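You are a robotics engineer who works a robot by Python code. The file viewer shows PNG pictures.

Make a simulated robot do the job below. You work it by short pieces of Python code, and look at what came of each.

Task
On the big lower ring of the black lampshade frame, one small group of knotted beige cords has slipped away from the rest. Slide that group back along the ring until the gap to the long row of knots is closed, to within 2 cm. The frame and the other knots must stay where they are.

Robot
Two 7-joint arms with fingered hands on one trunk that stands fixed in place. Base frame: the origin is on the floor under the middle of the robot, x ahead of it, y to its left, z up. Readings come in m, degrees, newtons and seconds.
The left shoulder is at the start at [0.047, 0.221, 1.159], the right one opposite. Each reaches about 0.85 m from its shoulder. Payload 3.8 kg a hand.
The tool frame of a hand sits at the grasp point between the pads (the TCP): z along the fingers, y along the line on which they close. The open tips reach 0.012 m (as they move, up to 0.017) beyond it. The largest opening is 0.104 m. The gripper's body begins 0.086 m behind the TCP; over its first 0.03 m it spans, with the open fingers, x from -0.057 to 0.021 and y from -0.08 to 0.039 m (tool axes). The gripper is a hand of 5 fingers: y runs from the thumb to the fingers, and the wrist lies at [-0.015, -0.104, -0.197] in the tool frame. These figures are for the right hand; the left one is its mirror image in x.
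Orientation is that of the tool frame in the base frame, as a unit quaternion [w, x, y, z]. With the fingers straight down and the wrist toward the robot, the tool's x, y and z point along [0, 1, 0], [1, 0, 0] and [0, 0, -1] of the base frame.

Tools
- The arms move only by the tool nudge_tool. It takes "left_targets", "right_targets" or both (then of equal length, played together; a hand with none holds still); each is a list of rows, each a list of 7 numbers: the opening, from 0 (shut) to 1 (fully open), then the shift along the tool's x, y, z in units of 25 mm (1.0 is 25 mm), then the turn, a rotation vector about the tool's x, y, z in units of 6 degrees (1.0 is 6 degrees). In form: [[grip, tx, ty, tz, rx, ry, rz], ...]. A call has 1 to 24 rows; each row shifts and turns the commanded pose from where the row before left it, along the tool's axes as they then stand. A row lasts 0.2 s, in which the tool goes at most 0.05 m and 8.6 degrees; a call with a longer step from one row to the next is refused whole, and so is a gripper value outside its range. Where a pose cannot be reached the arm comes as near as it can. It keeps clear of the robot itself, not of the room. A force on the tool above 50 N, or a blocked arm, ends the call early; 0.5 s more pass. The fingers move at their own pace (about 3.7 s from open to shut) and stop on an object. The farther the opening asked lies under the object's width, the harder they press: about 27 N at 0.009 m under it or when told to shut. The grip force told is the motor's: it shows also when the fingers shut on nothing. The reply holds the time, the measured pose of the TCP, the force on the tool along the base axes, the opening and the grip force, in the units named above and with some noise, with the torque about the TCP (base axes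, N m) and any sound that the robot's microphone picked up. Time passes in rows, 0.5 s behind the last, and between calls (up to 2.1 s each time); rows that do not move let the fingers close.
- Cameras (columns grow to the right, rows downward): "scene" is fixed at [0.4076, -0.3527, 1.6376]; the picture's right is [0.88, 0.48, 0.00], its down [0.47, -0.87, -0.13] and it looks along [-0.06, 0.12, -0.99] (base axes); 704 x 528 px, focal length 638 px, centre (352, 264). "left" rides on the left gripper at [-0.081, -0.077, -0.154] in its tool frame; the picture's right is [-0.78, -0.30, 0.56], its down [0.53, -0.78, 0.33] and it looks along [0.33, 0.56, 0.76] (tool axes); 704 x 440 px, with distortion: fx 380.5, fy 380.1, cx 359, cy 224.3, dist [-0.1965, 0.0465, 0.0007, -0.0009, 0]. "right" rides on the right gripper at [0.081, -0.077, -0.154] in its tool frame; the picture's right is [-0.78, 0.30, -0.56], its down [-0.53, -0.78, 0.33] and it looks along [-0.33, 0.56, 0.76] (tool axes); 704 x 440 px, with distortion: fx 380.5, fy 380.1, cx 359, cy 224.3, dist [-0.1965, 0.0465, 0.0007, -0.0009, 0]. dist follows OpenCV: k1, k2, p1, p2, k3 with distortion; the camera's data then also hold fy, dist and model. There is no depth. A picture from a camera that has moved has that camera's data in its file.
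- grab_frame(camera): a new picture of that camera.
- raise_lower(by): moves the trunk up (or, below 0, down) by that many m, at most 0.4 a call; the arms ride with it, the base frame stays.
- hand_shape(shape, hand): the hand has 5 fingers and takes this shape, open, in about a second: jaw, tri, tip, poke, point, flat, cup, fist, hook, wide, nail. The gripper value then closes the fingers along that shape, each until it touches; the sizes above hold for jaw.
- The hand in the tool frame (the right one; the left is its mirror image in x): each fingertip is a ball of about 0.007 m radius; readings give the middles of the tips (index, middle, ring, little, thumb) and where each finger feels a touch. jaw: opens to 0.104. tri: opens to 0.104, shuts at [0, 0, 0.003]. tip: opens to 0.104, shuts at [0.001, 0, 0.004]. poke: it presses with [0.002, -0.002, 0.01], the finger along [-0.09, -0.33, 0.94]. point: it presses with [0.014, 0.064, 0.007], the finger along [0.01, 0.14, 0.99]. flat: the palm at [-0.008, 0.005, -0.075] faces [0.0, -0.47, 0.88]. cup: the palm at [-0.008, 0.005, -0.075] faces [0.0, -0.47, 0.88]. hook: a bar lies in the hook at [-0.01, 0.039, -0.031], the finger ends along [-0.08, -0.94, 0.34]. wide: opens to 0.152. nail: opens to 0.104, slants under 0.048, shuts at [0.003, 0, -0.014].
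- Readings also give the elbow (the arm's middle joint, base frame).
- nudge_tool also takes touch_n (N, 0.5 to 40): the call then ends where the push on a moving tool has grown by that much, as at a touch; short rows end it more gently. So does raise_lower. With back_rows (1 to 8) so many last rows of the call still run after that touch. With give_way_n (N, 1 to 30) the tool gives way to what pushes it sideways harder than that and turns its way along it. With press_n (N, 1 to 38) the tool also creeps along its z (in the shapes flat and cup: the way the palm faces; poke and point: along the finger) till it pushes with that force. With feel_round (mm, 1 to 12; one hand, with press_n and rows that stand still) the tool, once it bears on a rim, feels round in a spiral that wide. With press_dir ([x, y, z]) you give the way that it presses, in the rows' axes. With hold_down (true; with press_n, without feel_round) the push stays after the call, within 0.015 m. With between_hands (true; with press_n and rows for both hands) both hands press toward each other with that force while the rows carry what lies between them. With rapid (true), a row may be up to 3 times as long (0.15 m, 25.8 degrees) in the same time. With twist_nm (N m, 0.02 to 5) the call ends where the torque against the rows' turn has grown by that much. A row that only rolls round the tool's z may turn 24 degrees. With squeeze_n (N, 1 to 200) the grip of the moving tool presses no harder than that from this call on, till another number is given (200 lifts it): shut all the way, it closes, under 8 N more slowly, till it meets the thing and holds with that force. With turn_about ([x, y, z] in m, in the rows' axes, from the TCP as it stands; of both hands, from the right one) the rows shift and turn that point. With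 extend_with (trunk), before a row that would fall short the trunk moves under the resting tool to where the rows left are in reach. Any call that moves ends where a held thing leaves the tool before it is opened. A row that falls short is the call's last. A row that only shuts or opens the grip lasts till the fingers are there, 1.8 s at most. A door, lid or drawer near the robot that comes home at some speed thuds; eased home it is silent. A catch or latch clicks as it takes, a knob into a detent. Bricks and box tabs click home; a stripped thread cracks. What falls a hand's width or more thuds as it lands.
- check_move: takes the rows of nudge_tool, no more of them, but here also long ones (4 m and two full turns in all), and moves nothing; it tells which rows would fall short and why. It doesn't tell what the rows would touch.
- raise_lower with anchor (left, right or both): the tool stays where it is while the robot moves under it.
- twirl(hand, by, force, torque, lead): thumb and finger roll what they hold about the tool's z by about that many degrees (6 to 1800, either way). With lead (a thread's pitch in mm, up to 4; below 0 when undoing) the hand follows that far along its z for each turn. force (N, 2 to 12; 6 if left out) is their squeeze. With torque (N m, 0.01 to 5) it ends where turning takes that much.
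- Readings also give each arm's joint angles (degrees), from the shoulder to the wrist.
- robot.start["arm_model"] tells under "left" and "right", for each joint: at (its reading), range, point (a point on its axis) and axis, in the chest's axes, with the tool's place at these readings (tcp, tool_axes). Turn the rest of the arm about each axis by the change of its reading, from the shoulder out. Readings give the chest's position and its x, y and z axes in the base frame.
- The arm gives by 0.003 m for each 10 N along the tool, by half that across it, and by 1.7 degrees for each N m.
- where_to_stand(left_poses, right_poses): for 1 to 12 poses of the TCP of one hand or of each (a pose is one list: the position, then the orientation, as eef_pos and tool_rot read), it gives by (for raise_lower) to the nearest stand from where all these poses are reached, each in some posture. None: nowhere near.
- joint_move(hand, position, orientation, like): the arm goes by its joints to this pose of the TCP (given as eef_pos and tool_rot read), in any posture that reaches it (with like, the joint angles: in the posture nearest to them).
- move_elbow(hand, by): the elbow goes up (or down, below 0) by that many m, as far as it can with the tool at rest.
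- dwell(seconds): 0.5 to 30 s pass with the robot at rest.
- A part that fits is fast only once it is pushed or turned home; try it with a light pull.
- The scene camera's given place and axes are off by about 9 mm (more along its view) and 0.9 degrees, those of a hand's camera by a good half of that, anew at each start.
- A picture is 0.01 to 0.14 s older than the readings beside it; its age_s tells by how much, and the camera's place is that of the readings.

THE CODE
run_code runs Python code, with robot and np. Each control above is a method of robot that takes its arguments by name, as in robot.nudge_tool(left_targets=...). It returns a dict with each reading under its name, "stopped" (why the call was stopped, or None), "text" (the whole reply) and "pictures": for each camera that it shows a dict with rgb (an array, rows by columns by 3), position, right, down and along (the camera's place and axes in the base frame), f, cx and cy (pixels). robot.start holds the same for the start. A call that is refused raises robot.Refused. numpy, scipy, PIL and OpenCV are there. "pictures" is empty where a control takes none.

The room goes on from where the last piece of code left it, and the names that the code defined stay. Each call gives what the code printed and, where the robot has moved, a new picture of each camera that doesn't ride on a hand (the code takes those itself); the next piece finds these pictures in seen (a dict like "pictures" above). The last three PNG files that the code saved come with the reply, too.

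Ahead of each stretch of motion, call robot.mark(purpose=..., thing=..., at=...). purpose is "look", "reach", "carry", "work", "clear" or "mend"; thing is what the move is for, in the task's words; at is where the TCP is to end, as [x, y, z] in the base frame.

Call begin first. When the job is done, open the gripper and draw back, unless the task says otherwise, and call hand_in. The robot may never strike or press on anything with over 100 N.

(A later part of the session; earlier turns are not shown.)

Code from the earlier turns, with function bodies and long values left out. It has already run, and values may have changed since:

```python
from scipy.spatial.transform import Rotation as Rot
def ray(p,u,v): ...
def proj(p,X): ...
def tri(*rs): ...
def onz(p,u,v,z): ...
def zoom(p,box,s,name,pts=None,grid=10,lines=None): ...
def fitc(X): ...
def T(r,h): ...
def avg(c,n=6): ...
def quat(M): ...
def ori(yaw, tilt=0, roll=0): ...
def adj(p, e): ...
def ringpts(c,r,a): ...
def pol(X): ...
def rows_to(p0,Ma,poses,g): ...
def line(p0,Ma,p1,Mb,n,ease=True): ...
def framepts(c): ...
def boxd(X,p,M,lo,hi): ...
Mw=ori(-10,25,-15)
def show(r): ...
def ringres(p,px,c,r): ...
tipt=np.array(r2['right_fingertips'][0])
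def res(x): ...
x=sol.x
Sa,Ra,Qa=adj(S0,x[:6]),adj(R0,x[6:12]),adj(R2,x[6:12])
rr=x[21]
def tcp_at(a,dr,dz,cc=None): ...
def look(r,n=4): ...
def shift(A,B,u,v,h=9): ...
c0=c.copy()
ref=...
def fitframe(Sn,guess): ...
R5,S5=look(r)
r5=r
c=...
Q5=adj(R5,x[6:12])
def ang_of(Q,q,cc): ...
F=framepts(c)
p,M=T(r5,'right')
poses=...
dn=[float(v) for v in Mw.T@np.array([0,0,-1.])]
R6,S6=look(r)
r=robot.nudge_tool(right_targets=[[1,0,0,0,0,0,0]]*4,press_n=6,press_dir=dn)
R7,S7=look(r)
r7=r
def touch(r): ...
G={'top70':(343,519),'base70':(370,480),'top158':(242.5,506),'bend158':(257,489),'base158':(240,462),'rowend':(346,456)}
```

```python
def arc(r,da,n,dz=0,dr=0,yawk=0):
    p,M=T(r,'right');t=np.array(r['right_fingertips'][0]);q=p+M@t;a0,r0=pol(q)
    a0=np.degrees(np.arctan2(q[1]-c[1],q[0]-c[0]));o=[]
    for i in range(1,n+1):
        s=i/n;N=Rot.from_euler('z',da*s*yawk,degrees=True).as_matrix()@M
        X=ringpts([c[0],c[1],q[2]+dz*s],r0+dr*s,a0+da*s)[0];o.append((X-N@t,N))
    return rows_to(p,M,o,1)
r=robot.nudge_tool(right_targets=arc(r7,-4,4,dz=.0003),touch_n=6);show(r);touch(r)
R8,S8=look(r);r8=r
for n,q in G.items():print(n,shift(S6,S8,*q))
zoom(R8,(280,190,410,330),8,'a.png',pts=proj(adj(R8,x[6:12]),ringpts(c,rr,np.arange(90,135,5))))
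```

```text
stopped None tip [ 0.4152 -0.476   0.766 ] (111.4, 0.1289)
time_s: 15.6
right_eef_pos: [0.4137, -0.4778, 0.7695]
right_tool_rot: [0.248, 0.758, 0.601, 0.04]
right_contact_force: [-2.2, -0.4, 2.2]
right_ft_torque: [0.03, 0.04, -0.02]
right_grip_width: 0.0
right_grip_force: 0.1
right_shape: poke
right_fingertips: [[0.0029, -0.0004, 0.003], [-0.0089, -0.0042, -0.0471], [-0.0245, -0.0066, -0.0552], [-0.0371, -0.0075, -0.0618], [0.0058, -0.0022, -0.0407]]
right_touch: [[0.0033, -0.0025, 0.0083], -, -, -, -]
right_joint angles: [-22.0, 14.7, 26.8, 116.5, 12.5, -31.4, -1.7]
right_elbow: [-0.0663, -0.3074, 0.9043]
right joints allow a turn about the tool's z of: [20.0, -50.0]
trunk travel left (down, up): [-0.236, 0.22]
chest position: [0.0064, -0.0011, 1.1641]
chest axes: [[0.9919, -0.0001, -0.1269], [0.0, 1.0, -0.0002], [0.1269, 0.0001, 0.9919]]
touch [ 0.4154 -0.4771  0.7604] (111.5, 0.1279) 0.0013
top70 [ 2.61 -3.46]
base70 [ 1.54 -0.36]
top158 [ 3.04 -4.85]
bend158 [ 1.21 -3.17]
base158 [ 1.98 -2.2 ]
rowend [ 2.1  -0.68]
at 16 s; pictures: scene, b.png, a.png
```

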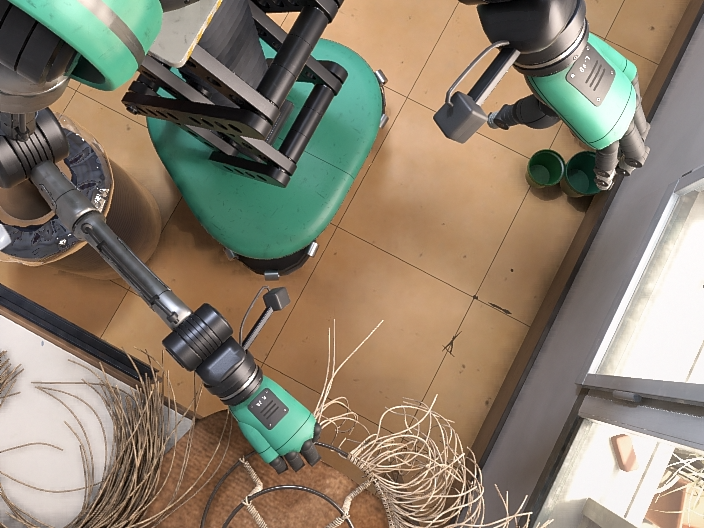

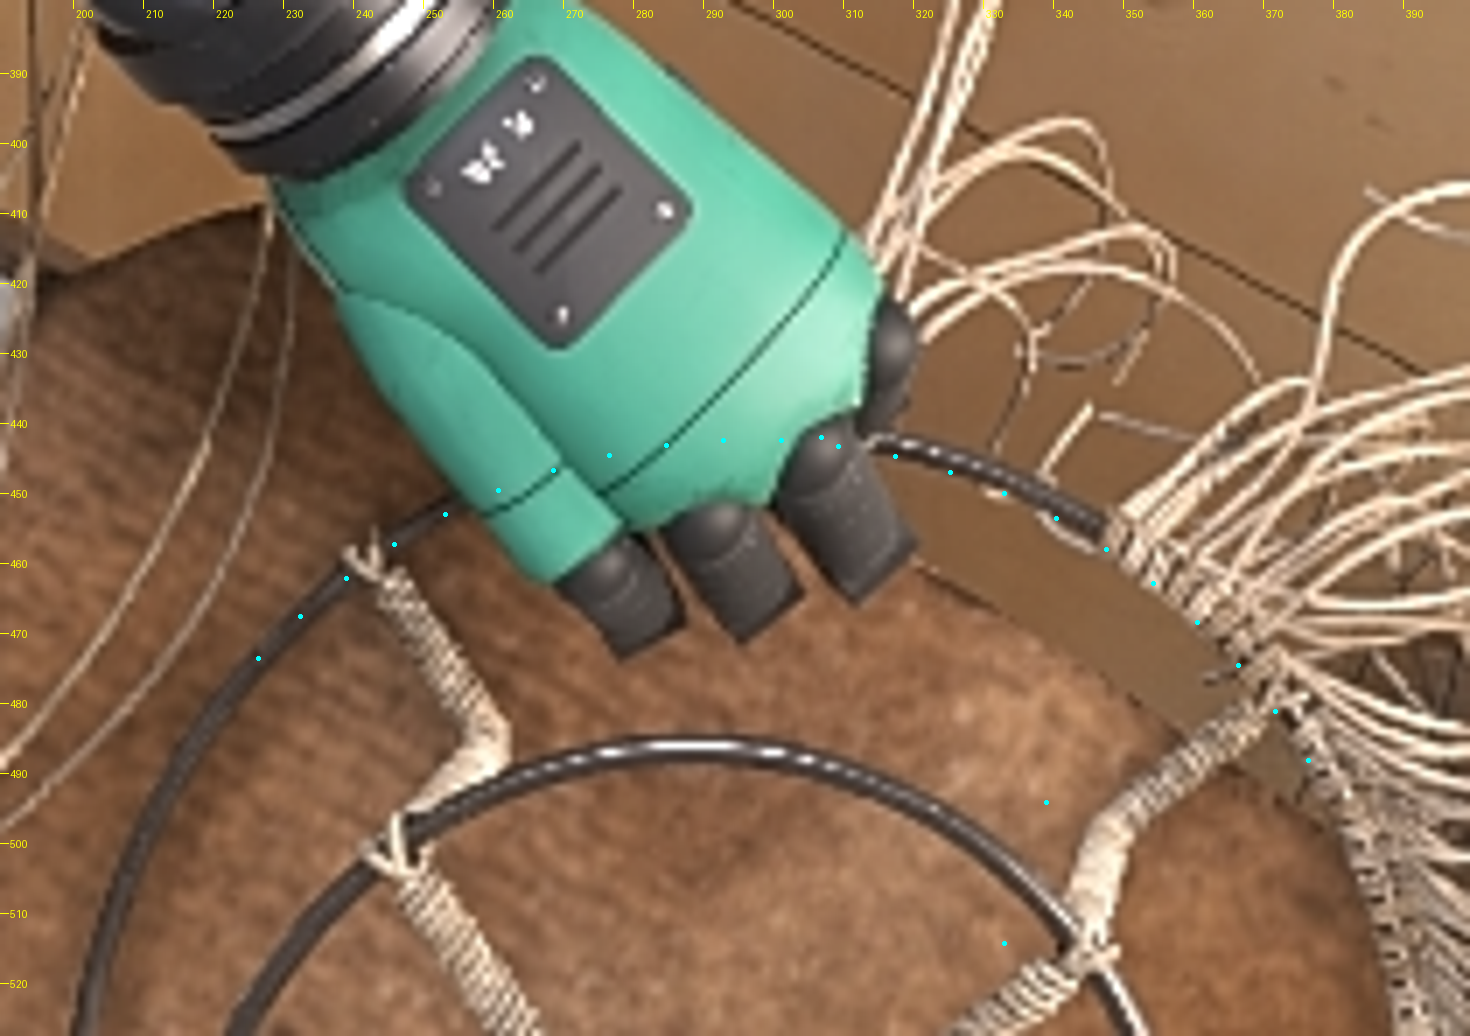

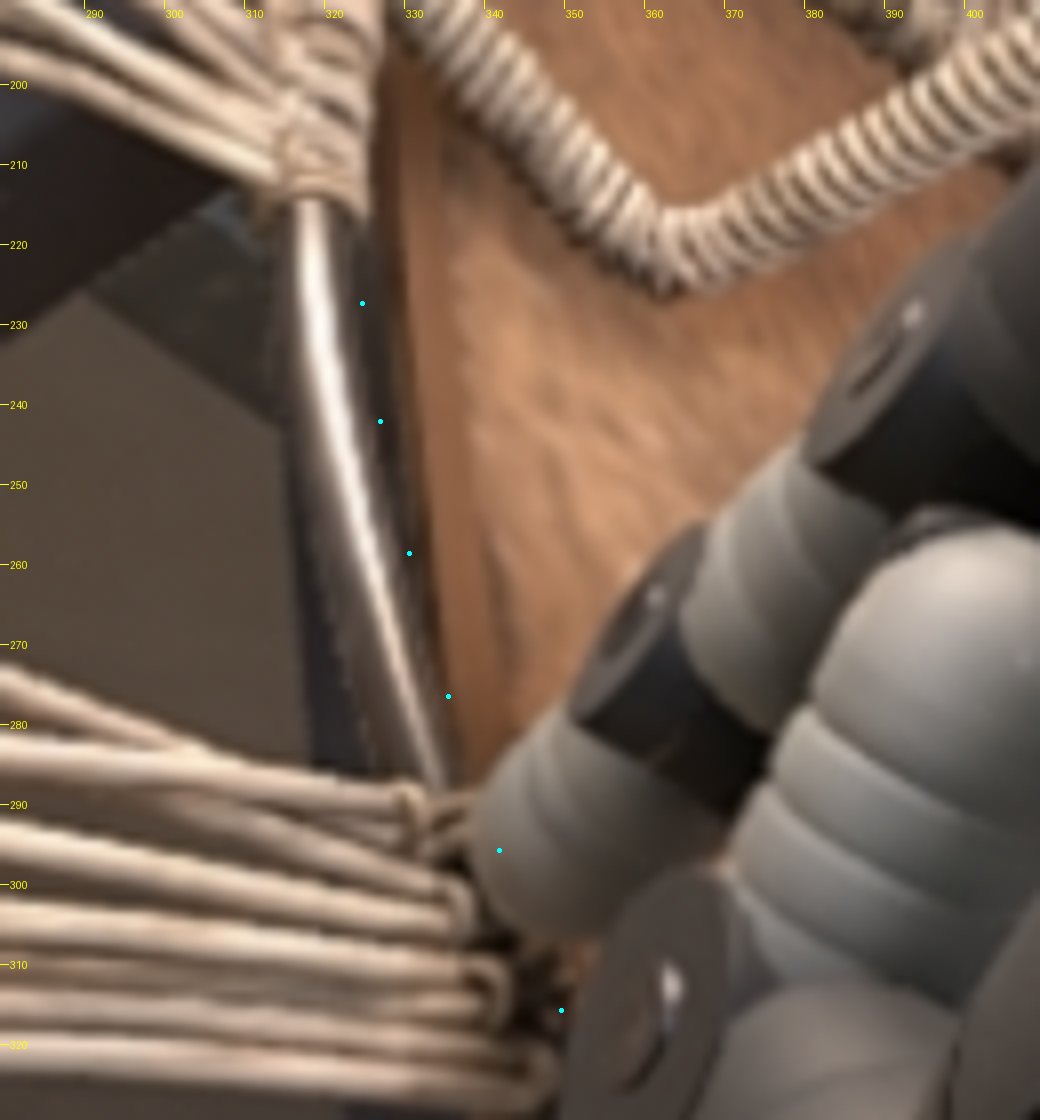

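```python
import itertools
cands={'low135':ringpts(c,rr,135)[0],'low100':ringpts(c,rr,100)[0],'strut67':ringpts(c,rr,67)[0],'up115':ringpts(c+[0,0,.107],.083,115)[0]}
for n,X in cands.items():
    ok=[]
    for yaw,t,ro in itertools.product([-50,-70,-90],[35,55,75],[0,-90,90]):
        M=ori(yaw,t)
        ax=np.array([-.015,.104,.197]);ax/=np.linalg.norm(ax)
        M=M@Rot.from_rotvec(ax*np.radians(ro)).as_matrix()
        w=robot.where_to_stand(left_poses=[[float(v) for v in X]+quat(M)])['text']
        if 'None' not in w:ok.append((yaw,t,ro,w))
    print(n,X.round(3),ok)
zoom(R8,(0,0,704,440),2,'a.png',grid=50)
```

```text
low135 [ 0.373 -0.506  0.759] []
low100 [ 0.44  -0.471  0.759] []
strut67 [ 0.512 -0.479  0.759] []
up115 [ 0.427 -0.521  0.866] []
at 16 s; pictures: scene, a.png
```

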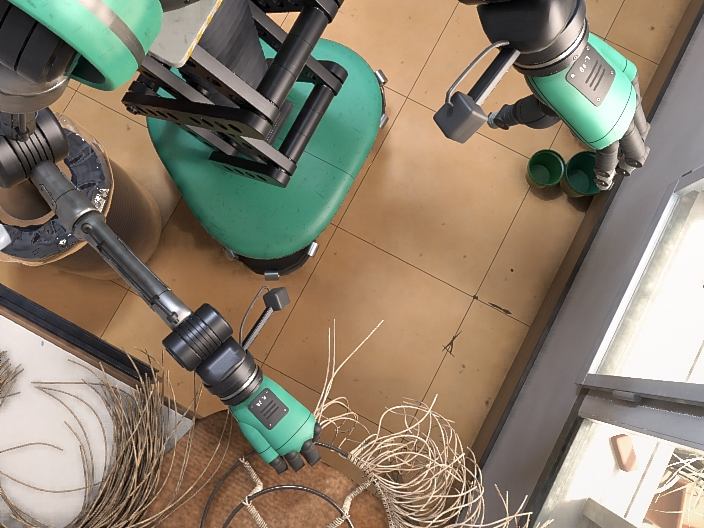

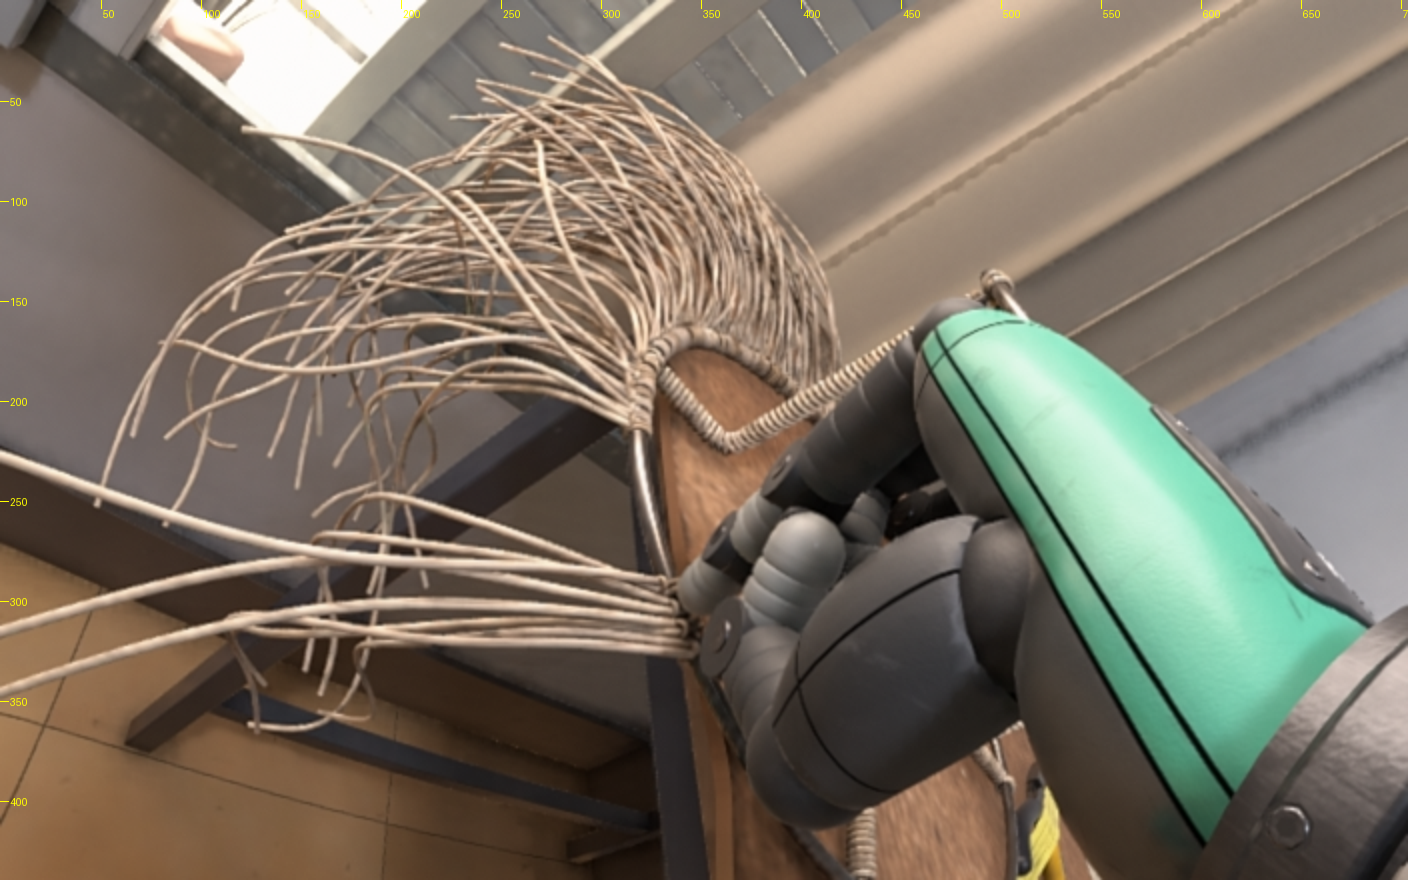

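```python
p,M=T(r8,'right');d=np.array([-.0155,-.0055,.0002])
robot.mark(purpose='mend',thing='black lampshade frame',at=[float(v) for v in p+d])
r=robot.nudge_tool(right_targets=rows_to(p,M,line(p,M,p+d,M,6),1),touch_n=9);show(r);touch(r)
R9,S9=look(r);r9=r
zoom(S9,(190,380,400,528),7,'b.png',pts=[q for q,z in ref.values()])
zoom(R9,(280,170,410,330),7,'a.png',pts=proj(adj(R9,x[6:12]),ringpts(c0,rr,np.arange(90,135,5))))
```

```text
stopped None tip [ 0.4049 -0.4836  0.7665] (117.0, 0.1263)
time_s: 17.3
right_eef_pos: [0.3986, -0.4833, 0.7692]
right_tool_rot: [0.248, 0.758, 0.602, 0.042]
right_contact_force: [1.6, 0.7, 3.7]
right_ft_torque: [0.04, -0.02, 0.01]
right_grip_width: 0.0
right_grip_force: 0.1
right_shape: poke
right_fingertips: [[0.0021, 0.0045, 0.0047], [-0.0089, -0.0042, -0.0471], [-0.0245, -0.0066, -0.0552], [-0.0371, -0.0075, -0.0618], [0.0058, -0.0022, -0.0407]]
right_touch: [[0.0033, 0.0021, 0.0093], -, -, -, -]
right_joint angles: [-25.2, 15.1, 28.1, 117.6, 14.5, -29.7, -1.7]
right_elbow: [-0.0818, -0.3118, 0.9095]
right joints allow a turn about the tool's z of: [20.0, -40.0]
trunk travel left (down, up): [-0.236, 0.22]
chest position: [0.0069, -0.001, 1.1641]
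chest axes: [[0.9919, 0.0, -0.1273], [0.0, 1.0, -0.0003], [0.1273, 0.0003, 0.9919]]
touch [ 0.4047 -0.4836  0.7612] (117.1, 0.1263) 0.0021
at 17 s; pictures: scene, b.png, a.png
```

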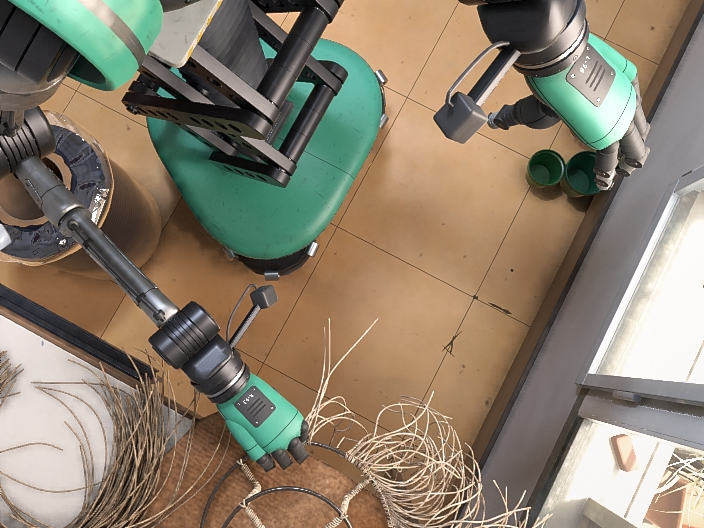

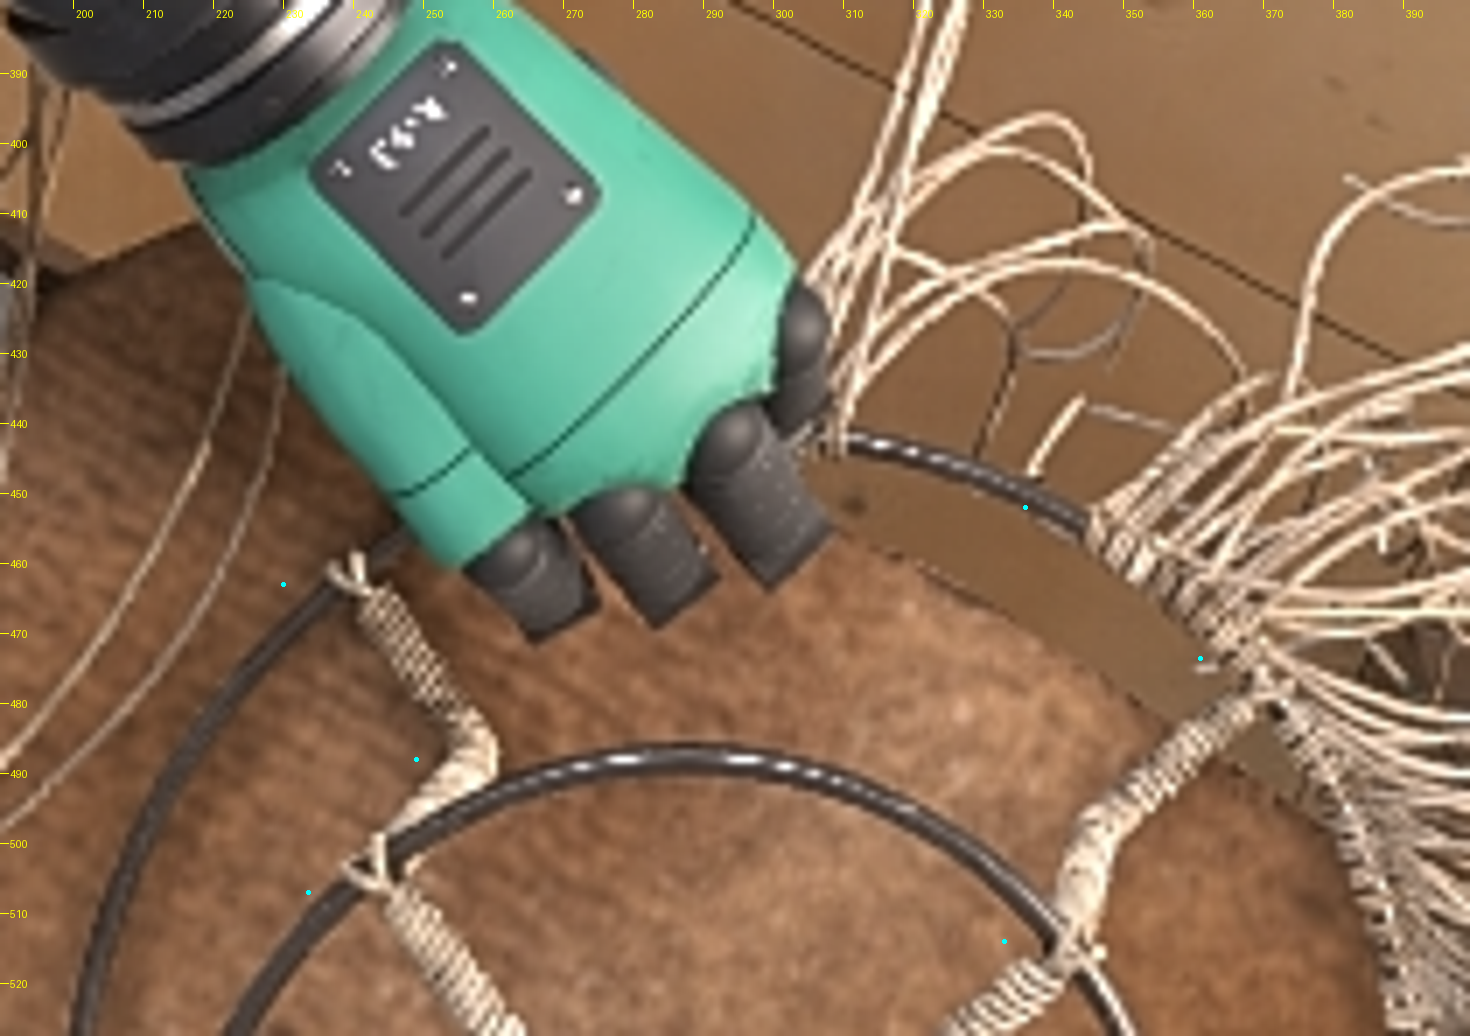

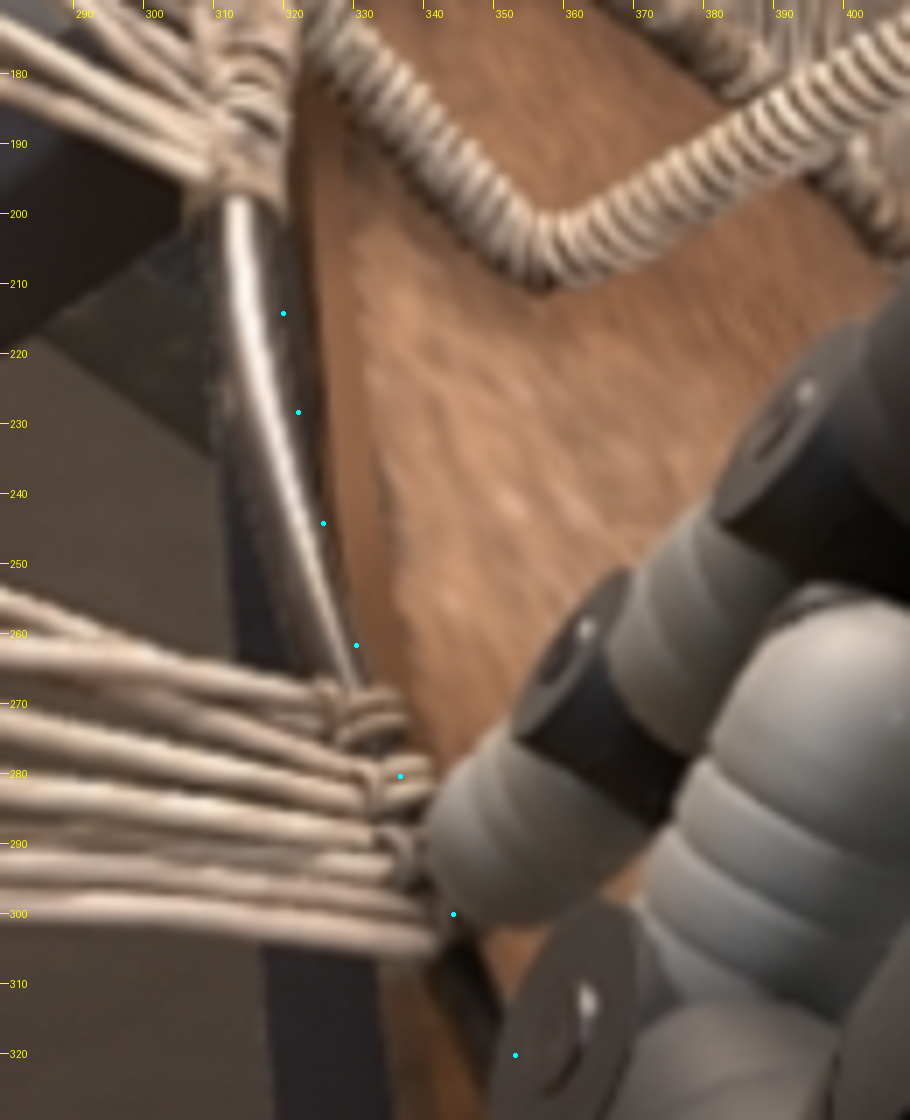

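```python
r=robot.nudge_tool(right_targets=arc(r9,5.5,4),touch_n=9);show(r);touch(r)
R10,S10=look(r);r10=r
for n,q in G.items():print(n,shift(S6,S9,*q),shift(S6,S10,*q))
zoom(S10,(190,380,400,528),7,'b.png',pts=[q for q,z in ref.values()])
zoom(R10,(280,170,410,330),7,'a.png',pts=proj(adj(R10,x[6:12]),ringpts(c,rr,np.arange(90,135,5))))
```

```text
stopped None tip [ 0.3909 -0.4867  0.7659] (123.2, 0.1306)
time_s: 18.6
right_eef_pos: [0.3888, -0.4878, 0.7687]
right_tool_rot: [0.247, 0.758, 0.602, 0.041]
right_contact_force: [1.0, -0.1, 2.1]
right_ft_torque: [0.01, -0.03, -0.04]
right_grip_width: 0.0
right_grip_force: 0.2
right_shape: poke
right_fingertips: [[0.0022, 0.0005, 0.0028], [-0.0089, -0.0042, -0.0471], [-0.0245, -0.0066, -0.0552], [-0.0371, -0.0075, -0.0618], [0.0058, -0.0022, -0.0407]]
right_touch: [[0.0051, 0.0033, 0.0107], -, -, -, -]
right_joint angles: [-27.7, 15.8, 29.3, 118.2, 16.3, -28.6, -1.7]
right_elbow: [-0.0883, -0.3149, 0.9205]
right joints allow a turn about the tool's z of: [20.0, -40.0]
trunk travel left (down, up): [-0.236, 0.22]
chest position: [0.0069, -0.0012, 1.164]
chest axes: [[0.9919, 0.0, -0.1273], [0.0, 1.0, -0.0001], [0.1273, 0.0001, 0.9919]]
touch [ 0.397  -0.487   0.7595] (120.9, 0.1271) 0.0004
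top70 [ 0.63 -3.44] [ 0.73 -3.35]
base70 [-0.35 -1.47] [-0.27 -1.45]
top158 [ 0.58 -2.34] [ 0.91 -2.73]
bend158 [-0.46 -1.39] [ 0.09 -1.73]
base158 [-0.31  0.02] [4.23 5.39]
rowend [-0.43 -1.35] [-0.19 -1.38]
at 19 s; pictures: scene, b.png, a.png
```

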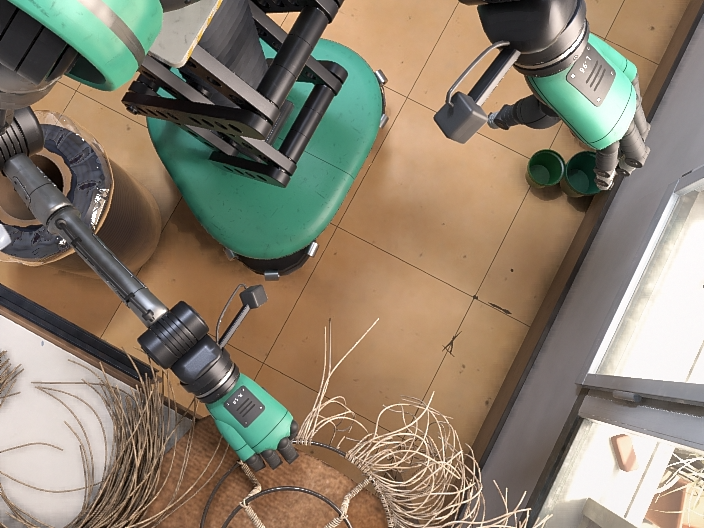

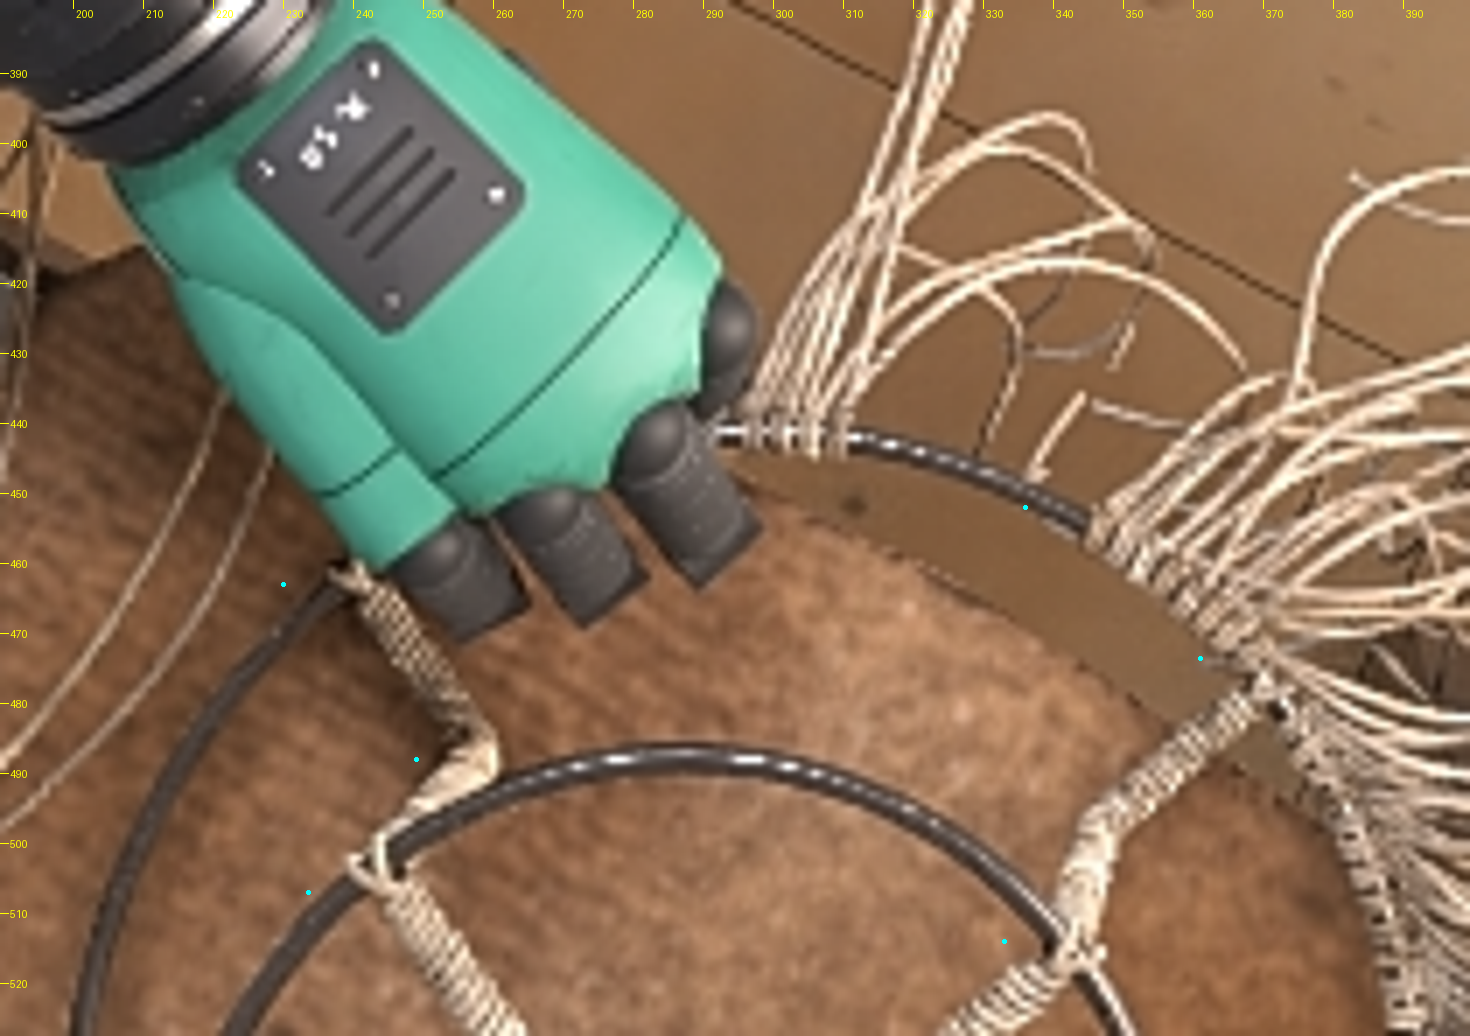

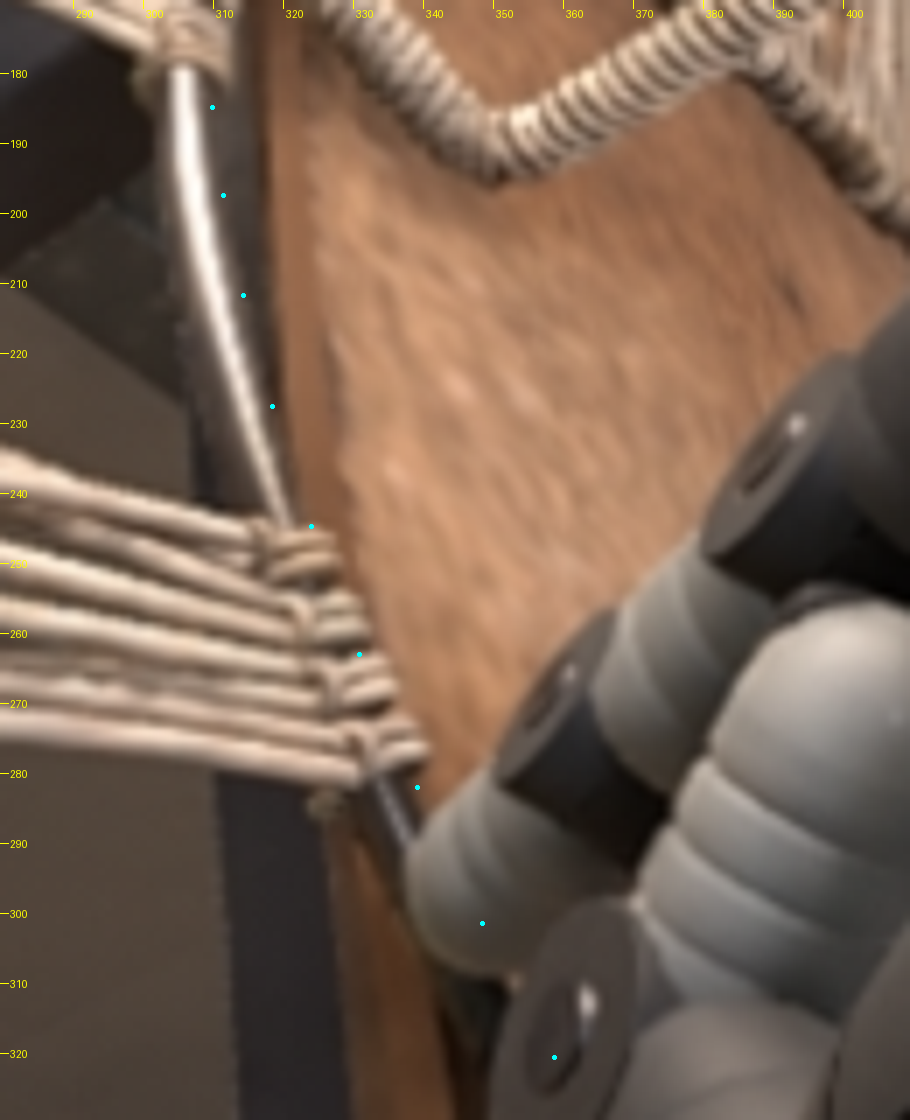

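```python
c=c0+[.007,.002,0]
p,M=T(r10,'right')
robot.mark(purpose='work',thing='small group of knotted beige cords',at=[float(v) for v in tcp_at(98,.016,-.007)])
poses=[(tcp_at(*q),Mw) for q in [(123.6,.009,.008),(123.8,.014,.005),(123.5,.016,-.001),(122.3,.016,-.0055),(120.6,.016,-.007),(118.8,.016,-.007),(117,.016,-.007),(115.2,.016,-.007)]]
r=robot.nudge_tool(right_targets=rows_to(p,M,poses,1),touch_n=6);show(r);touch(r)
R11,S11=look(r);r11=r
for n,q in G.items():print(n,shift(S6,S11,*q))
zoom(S11,(190,380,400,528),7,'b.png',pts=[q for q,z in ref.values()])
zoom(R11,(230,150,410,330),6,'a.png',pts=proj(adj(R11,x[6:12]),ringpts(c,rr,np.arange(90,135,5))))
```

```text
stopped None tip [ 0.3995 -0.4683  0.753 ] (115.9, 0.141)
time_s: 20.9
right_eef_pos: [0.3975, -0.4694, 0.7558]
right_tool_rot: [0.246, 0.759, 0.601, 0.04]
right_contact_force: [-1.8, -0.8, 0.0]
right_ft_torque: [-0.02, 0.05, 0.0]
right_grip_width: 0.0
right_grip_force: 0.1
right_shape: poke
right_fingertips: [[0.0022, 0.0005, 0.0028], [-0.0089, -0.0042, -0.0471], [-0.0245, -0.0066, -0.0552], [-0.0371, -0.0075, -0.0618], [0.0058, -0.0022, -0.0407]]
right_joint angles: [-24.7, 12.2, 26.5, 117.2, 11.8, -28.7, -2.2]
right_elbow: [-0.0813, -0.2968, 0.9055]
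right joints allow a turn about the tool's z of: [10.0, -50.0]
trunk travel left (down, up): [-0.236, 0.22]
chest position: [0.0067, -0.0, 1.1649]
chest axes: [[0.9918, -0.0001, -0.1274], [0.0001, 1.0, 0.0003], [0.1274, -0.0003, 0.9918]]
no touch
top70 [ 0.26 -1.63]
base70 [ 0.2  -1.37]
top158 [ 0.38 -2.17]
bend158 [-0.02 -1.78]
base158 [ 8.41 -8.29]
rowend [ 0.64 -1.56]
at 21 s; pictures: scene, b.png, a.png
```

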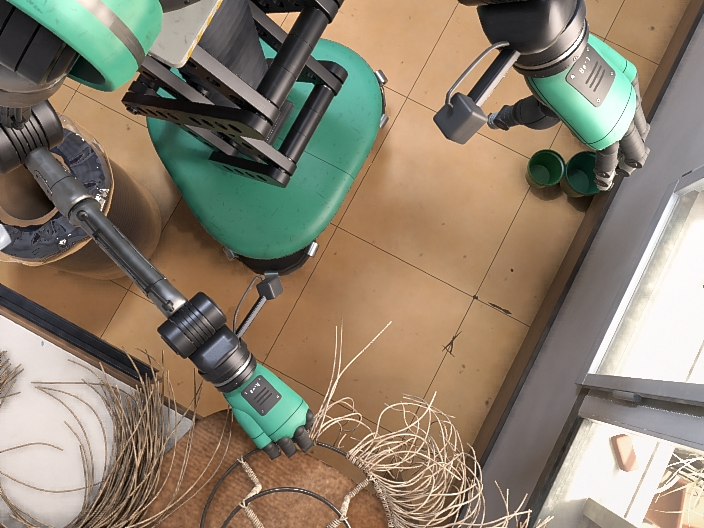

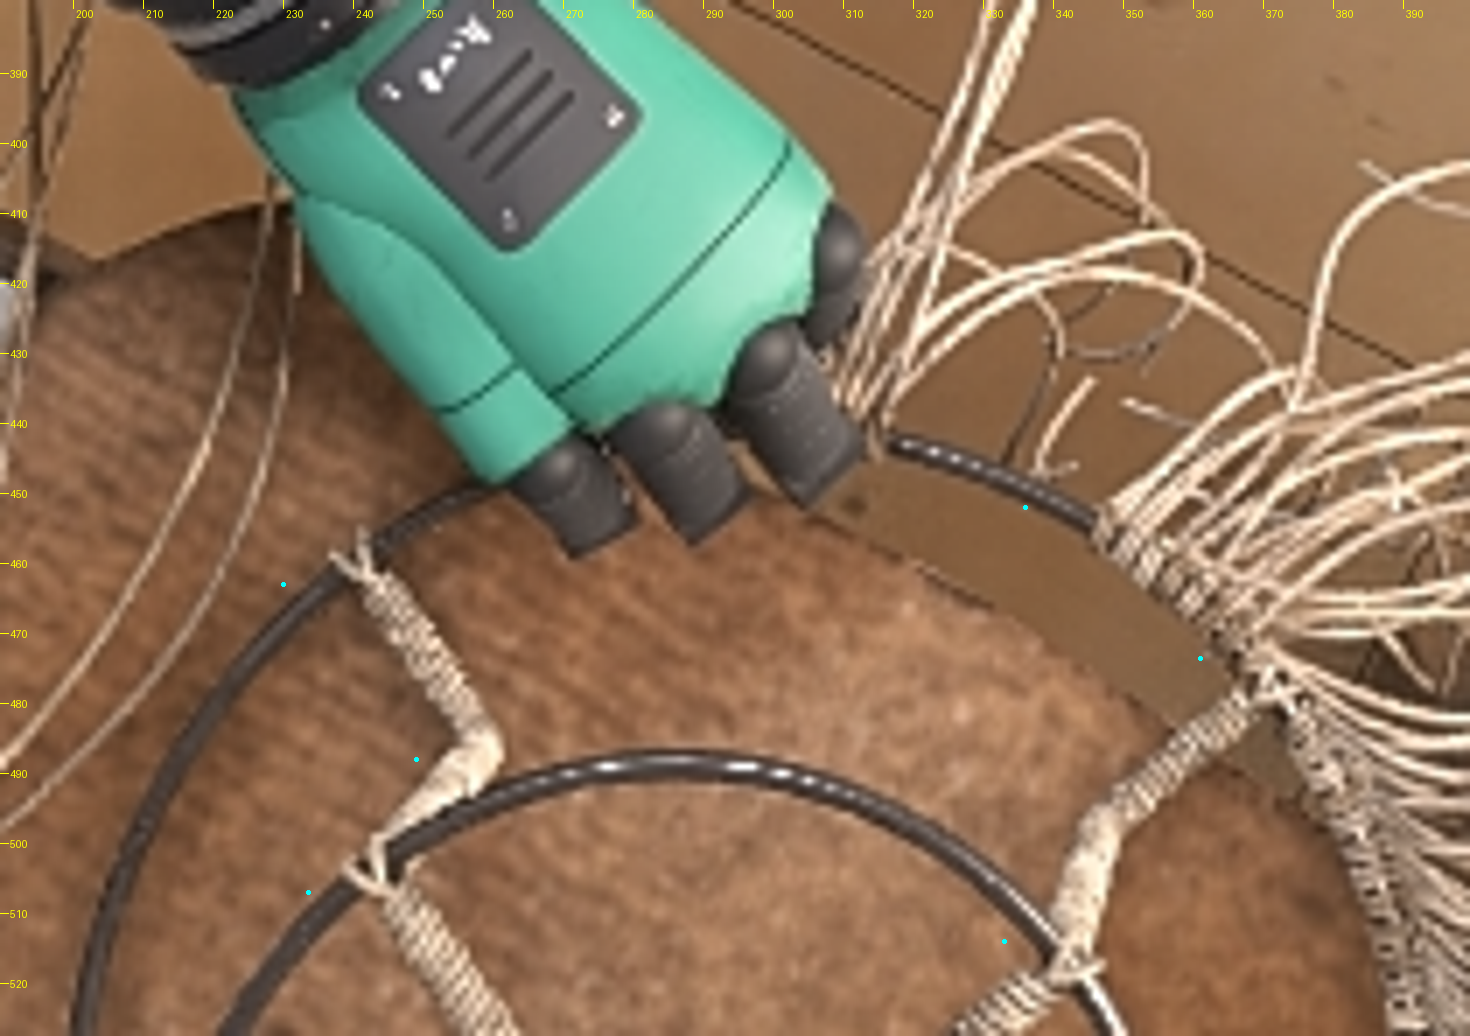

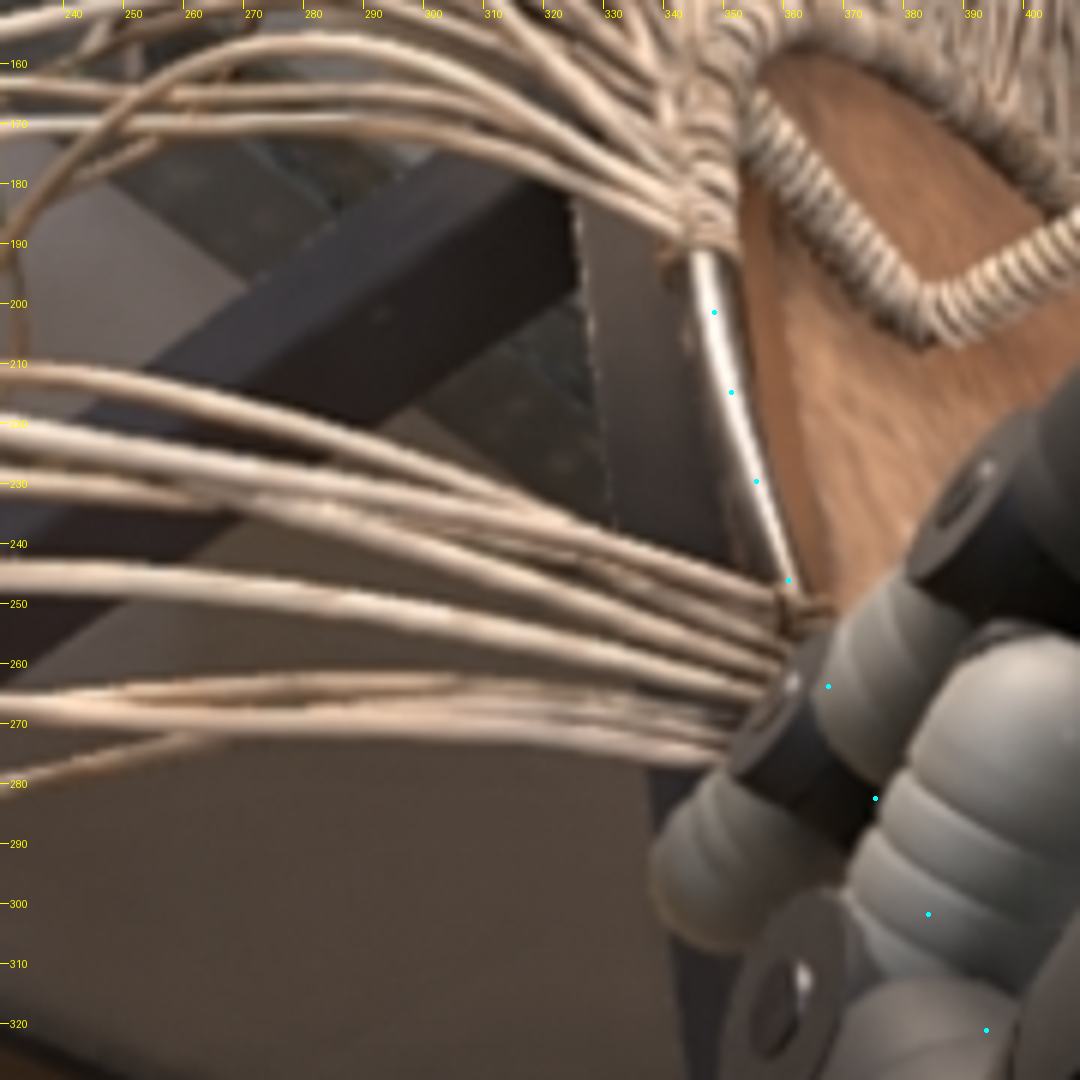

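```python
G={'top70':(343.3,517.4),'base70':(370.2,478.6),'top158':(243,504),'bend158':(257,487),'base158':(240,459.5),'rowend':(346.6,454.5)}
c,th=fitframe(S11,G)
Q=adj(R11,x[6:12]);print(ang_of(Q,(362,249.5),c),ang_of(Q,(347,193),c),pol(onz(Sa,316.3,442.7,c[2])),pol(onz(Sa,346,454.5,c[2])))
p,M=T(r11,'right');print(pol(p+M@tipt))
rows=arc(r11,-17,9,yawk=.3)
print(robot.check_move(right_targets=rows)['text'])
r=robot.nudge_tool(right_targets=rows,touch_n=4);show(r);touch(r)
R12,S12=look(r);r12=r
for n,q in G.items():print(n,shift(S11,S12,*q))
zoom(S12,(190,380,400,528),7,'b.png',pts=[q for q,z in ref.values()])
zoom(R12,(230,150,410,330),6,'a.png',pts=proj(adj(R12,x[6:12]),ringpts(c,rr,np.arange(80,125,5))))
```

```text
frame shift mm [7.5 3.4] turn -2.94 res [ 0.2 -0.   0.3  0.2  0.1 -0.2 -0.1  0.7 -0.2 -0.2 -0.3 -0.5]
(np.float64(106.6), np.float64(0.8)) (np.float64(87.2), np.float64(1.1)) (105.9, 0.1266) (86.5, 0.1271)
(116.5, 0.1408)
every row is in reach
right fingertips at the last pose, as now bent (base frame): [[0.439, -0.456, 0.752], [0.415, -0.447, 0.797], [0.404, -0.458, 0.806], [0.397, -0.466, 0.815], [0.424, -0.436, 0.788]]
stopped None tip [ 0.4407 -0.4549  0.7519] (98.6, 0.1404)
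time_s: 23.2
right_eef_pos: [0.4377, -0.4554, 0.7545]
right_tool_rot: [0.247, 0.785, 0.568, 0.031]
right_contact_force: [-1.5, 0.6, -0.5]
right_ft_torque: [-0.03, -0.03, 0.01]
right_grip_width: 0.0
right_grip_force: 0.0
right_shape: poke
right_fingertips: [[0.0021, 0.0014, 0.0031], [-0.0089, -0.0042, -0.0471], [-0.0245, -0.0066, -0.0552], [-0.0371, -0.0075, -0.0618], [0.0058, -0.0022, -0.0407]]
right_joint angles: [-16.8, 12.7, 20.0, 114.2, -6.3, -34.6, 13.6]
right_elbow: [-0.043, -0.2967, 0.8901]
right joints allow a turn about the tool's z of: [10.0, -60.0]
trunk travel left (down, up): [-0.236, 0.22]
chest position: [0.0065, 0.0002, 1.1647]
chest axes: [[0.9918, 0.0, -0.1275], [0.0, 1.0, 0.0001], [0.1275, -0.0001, 0.9918]]
no touch
top70 [  2.96 -13.24]
base70 [12.08 -0.37]
top158 [ 6.26 -0.9 ]
bend158 [ 2.32 -2.1 ]
base158 [9.62 9.8 ]
rowend [ 20.42 -12.62]
at 23 s; pictures: scene, b.png, a.png
```

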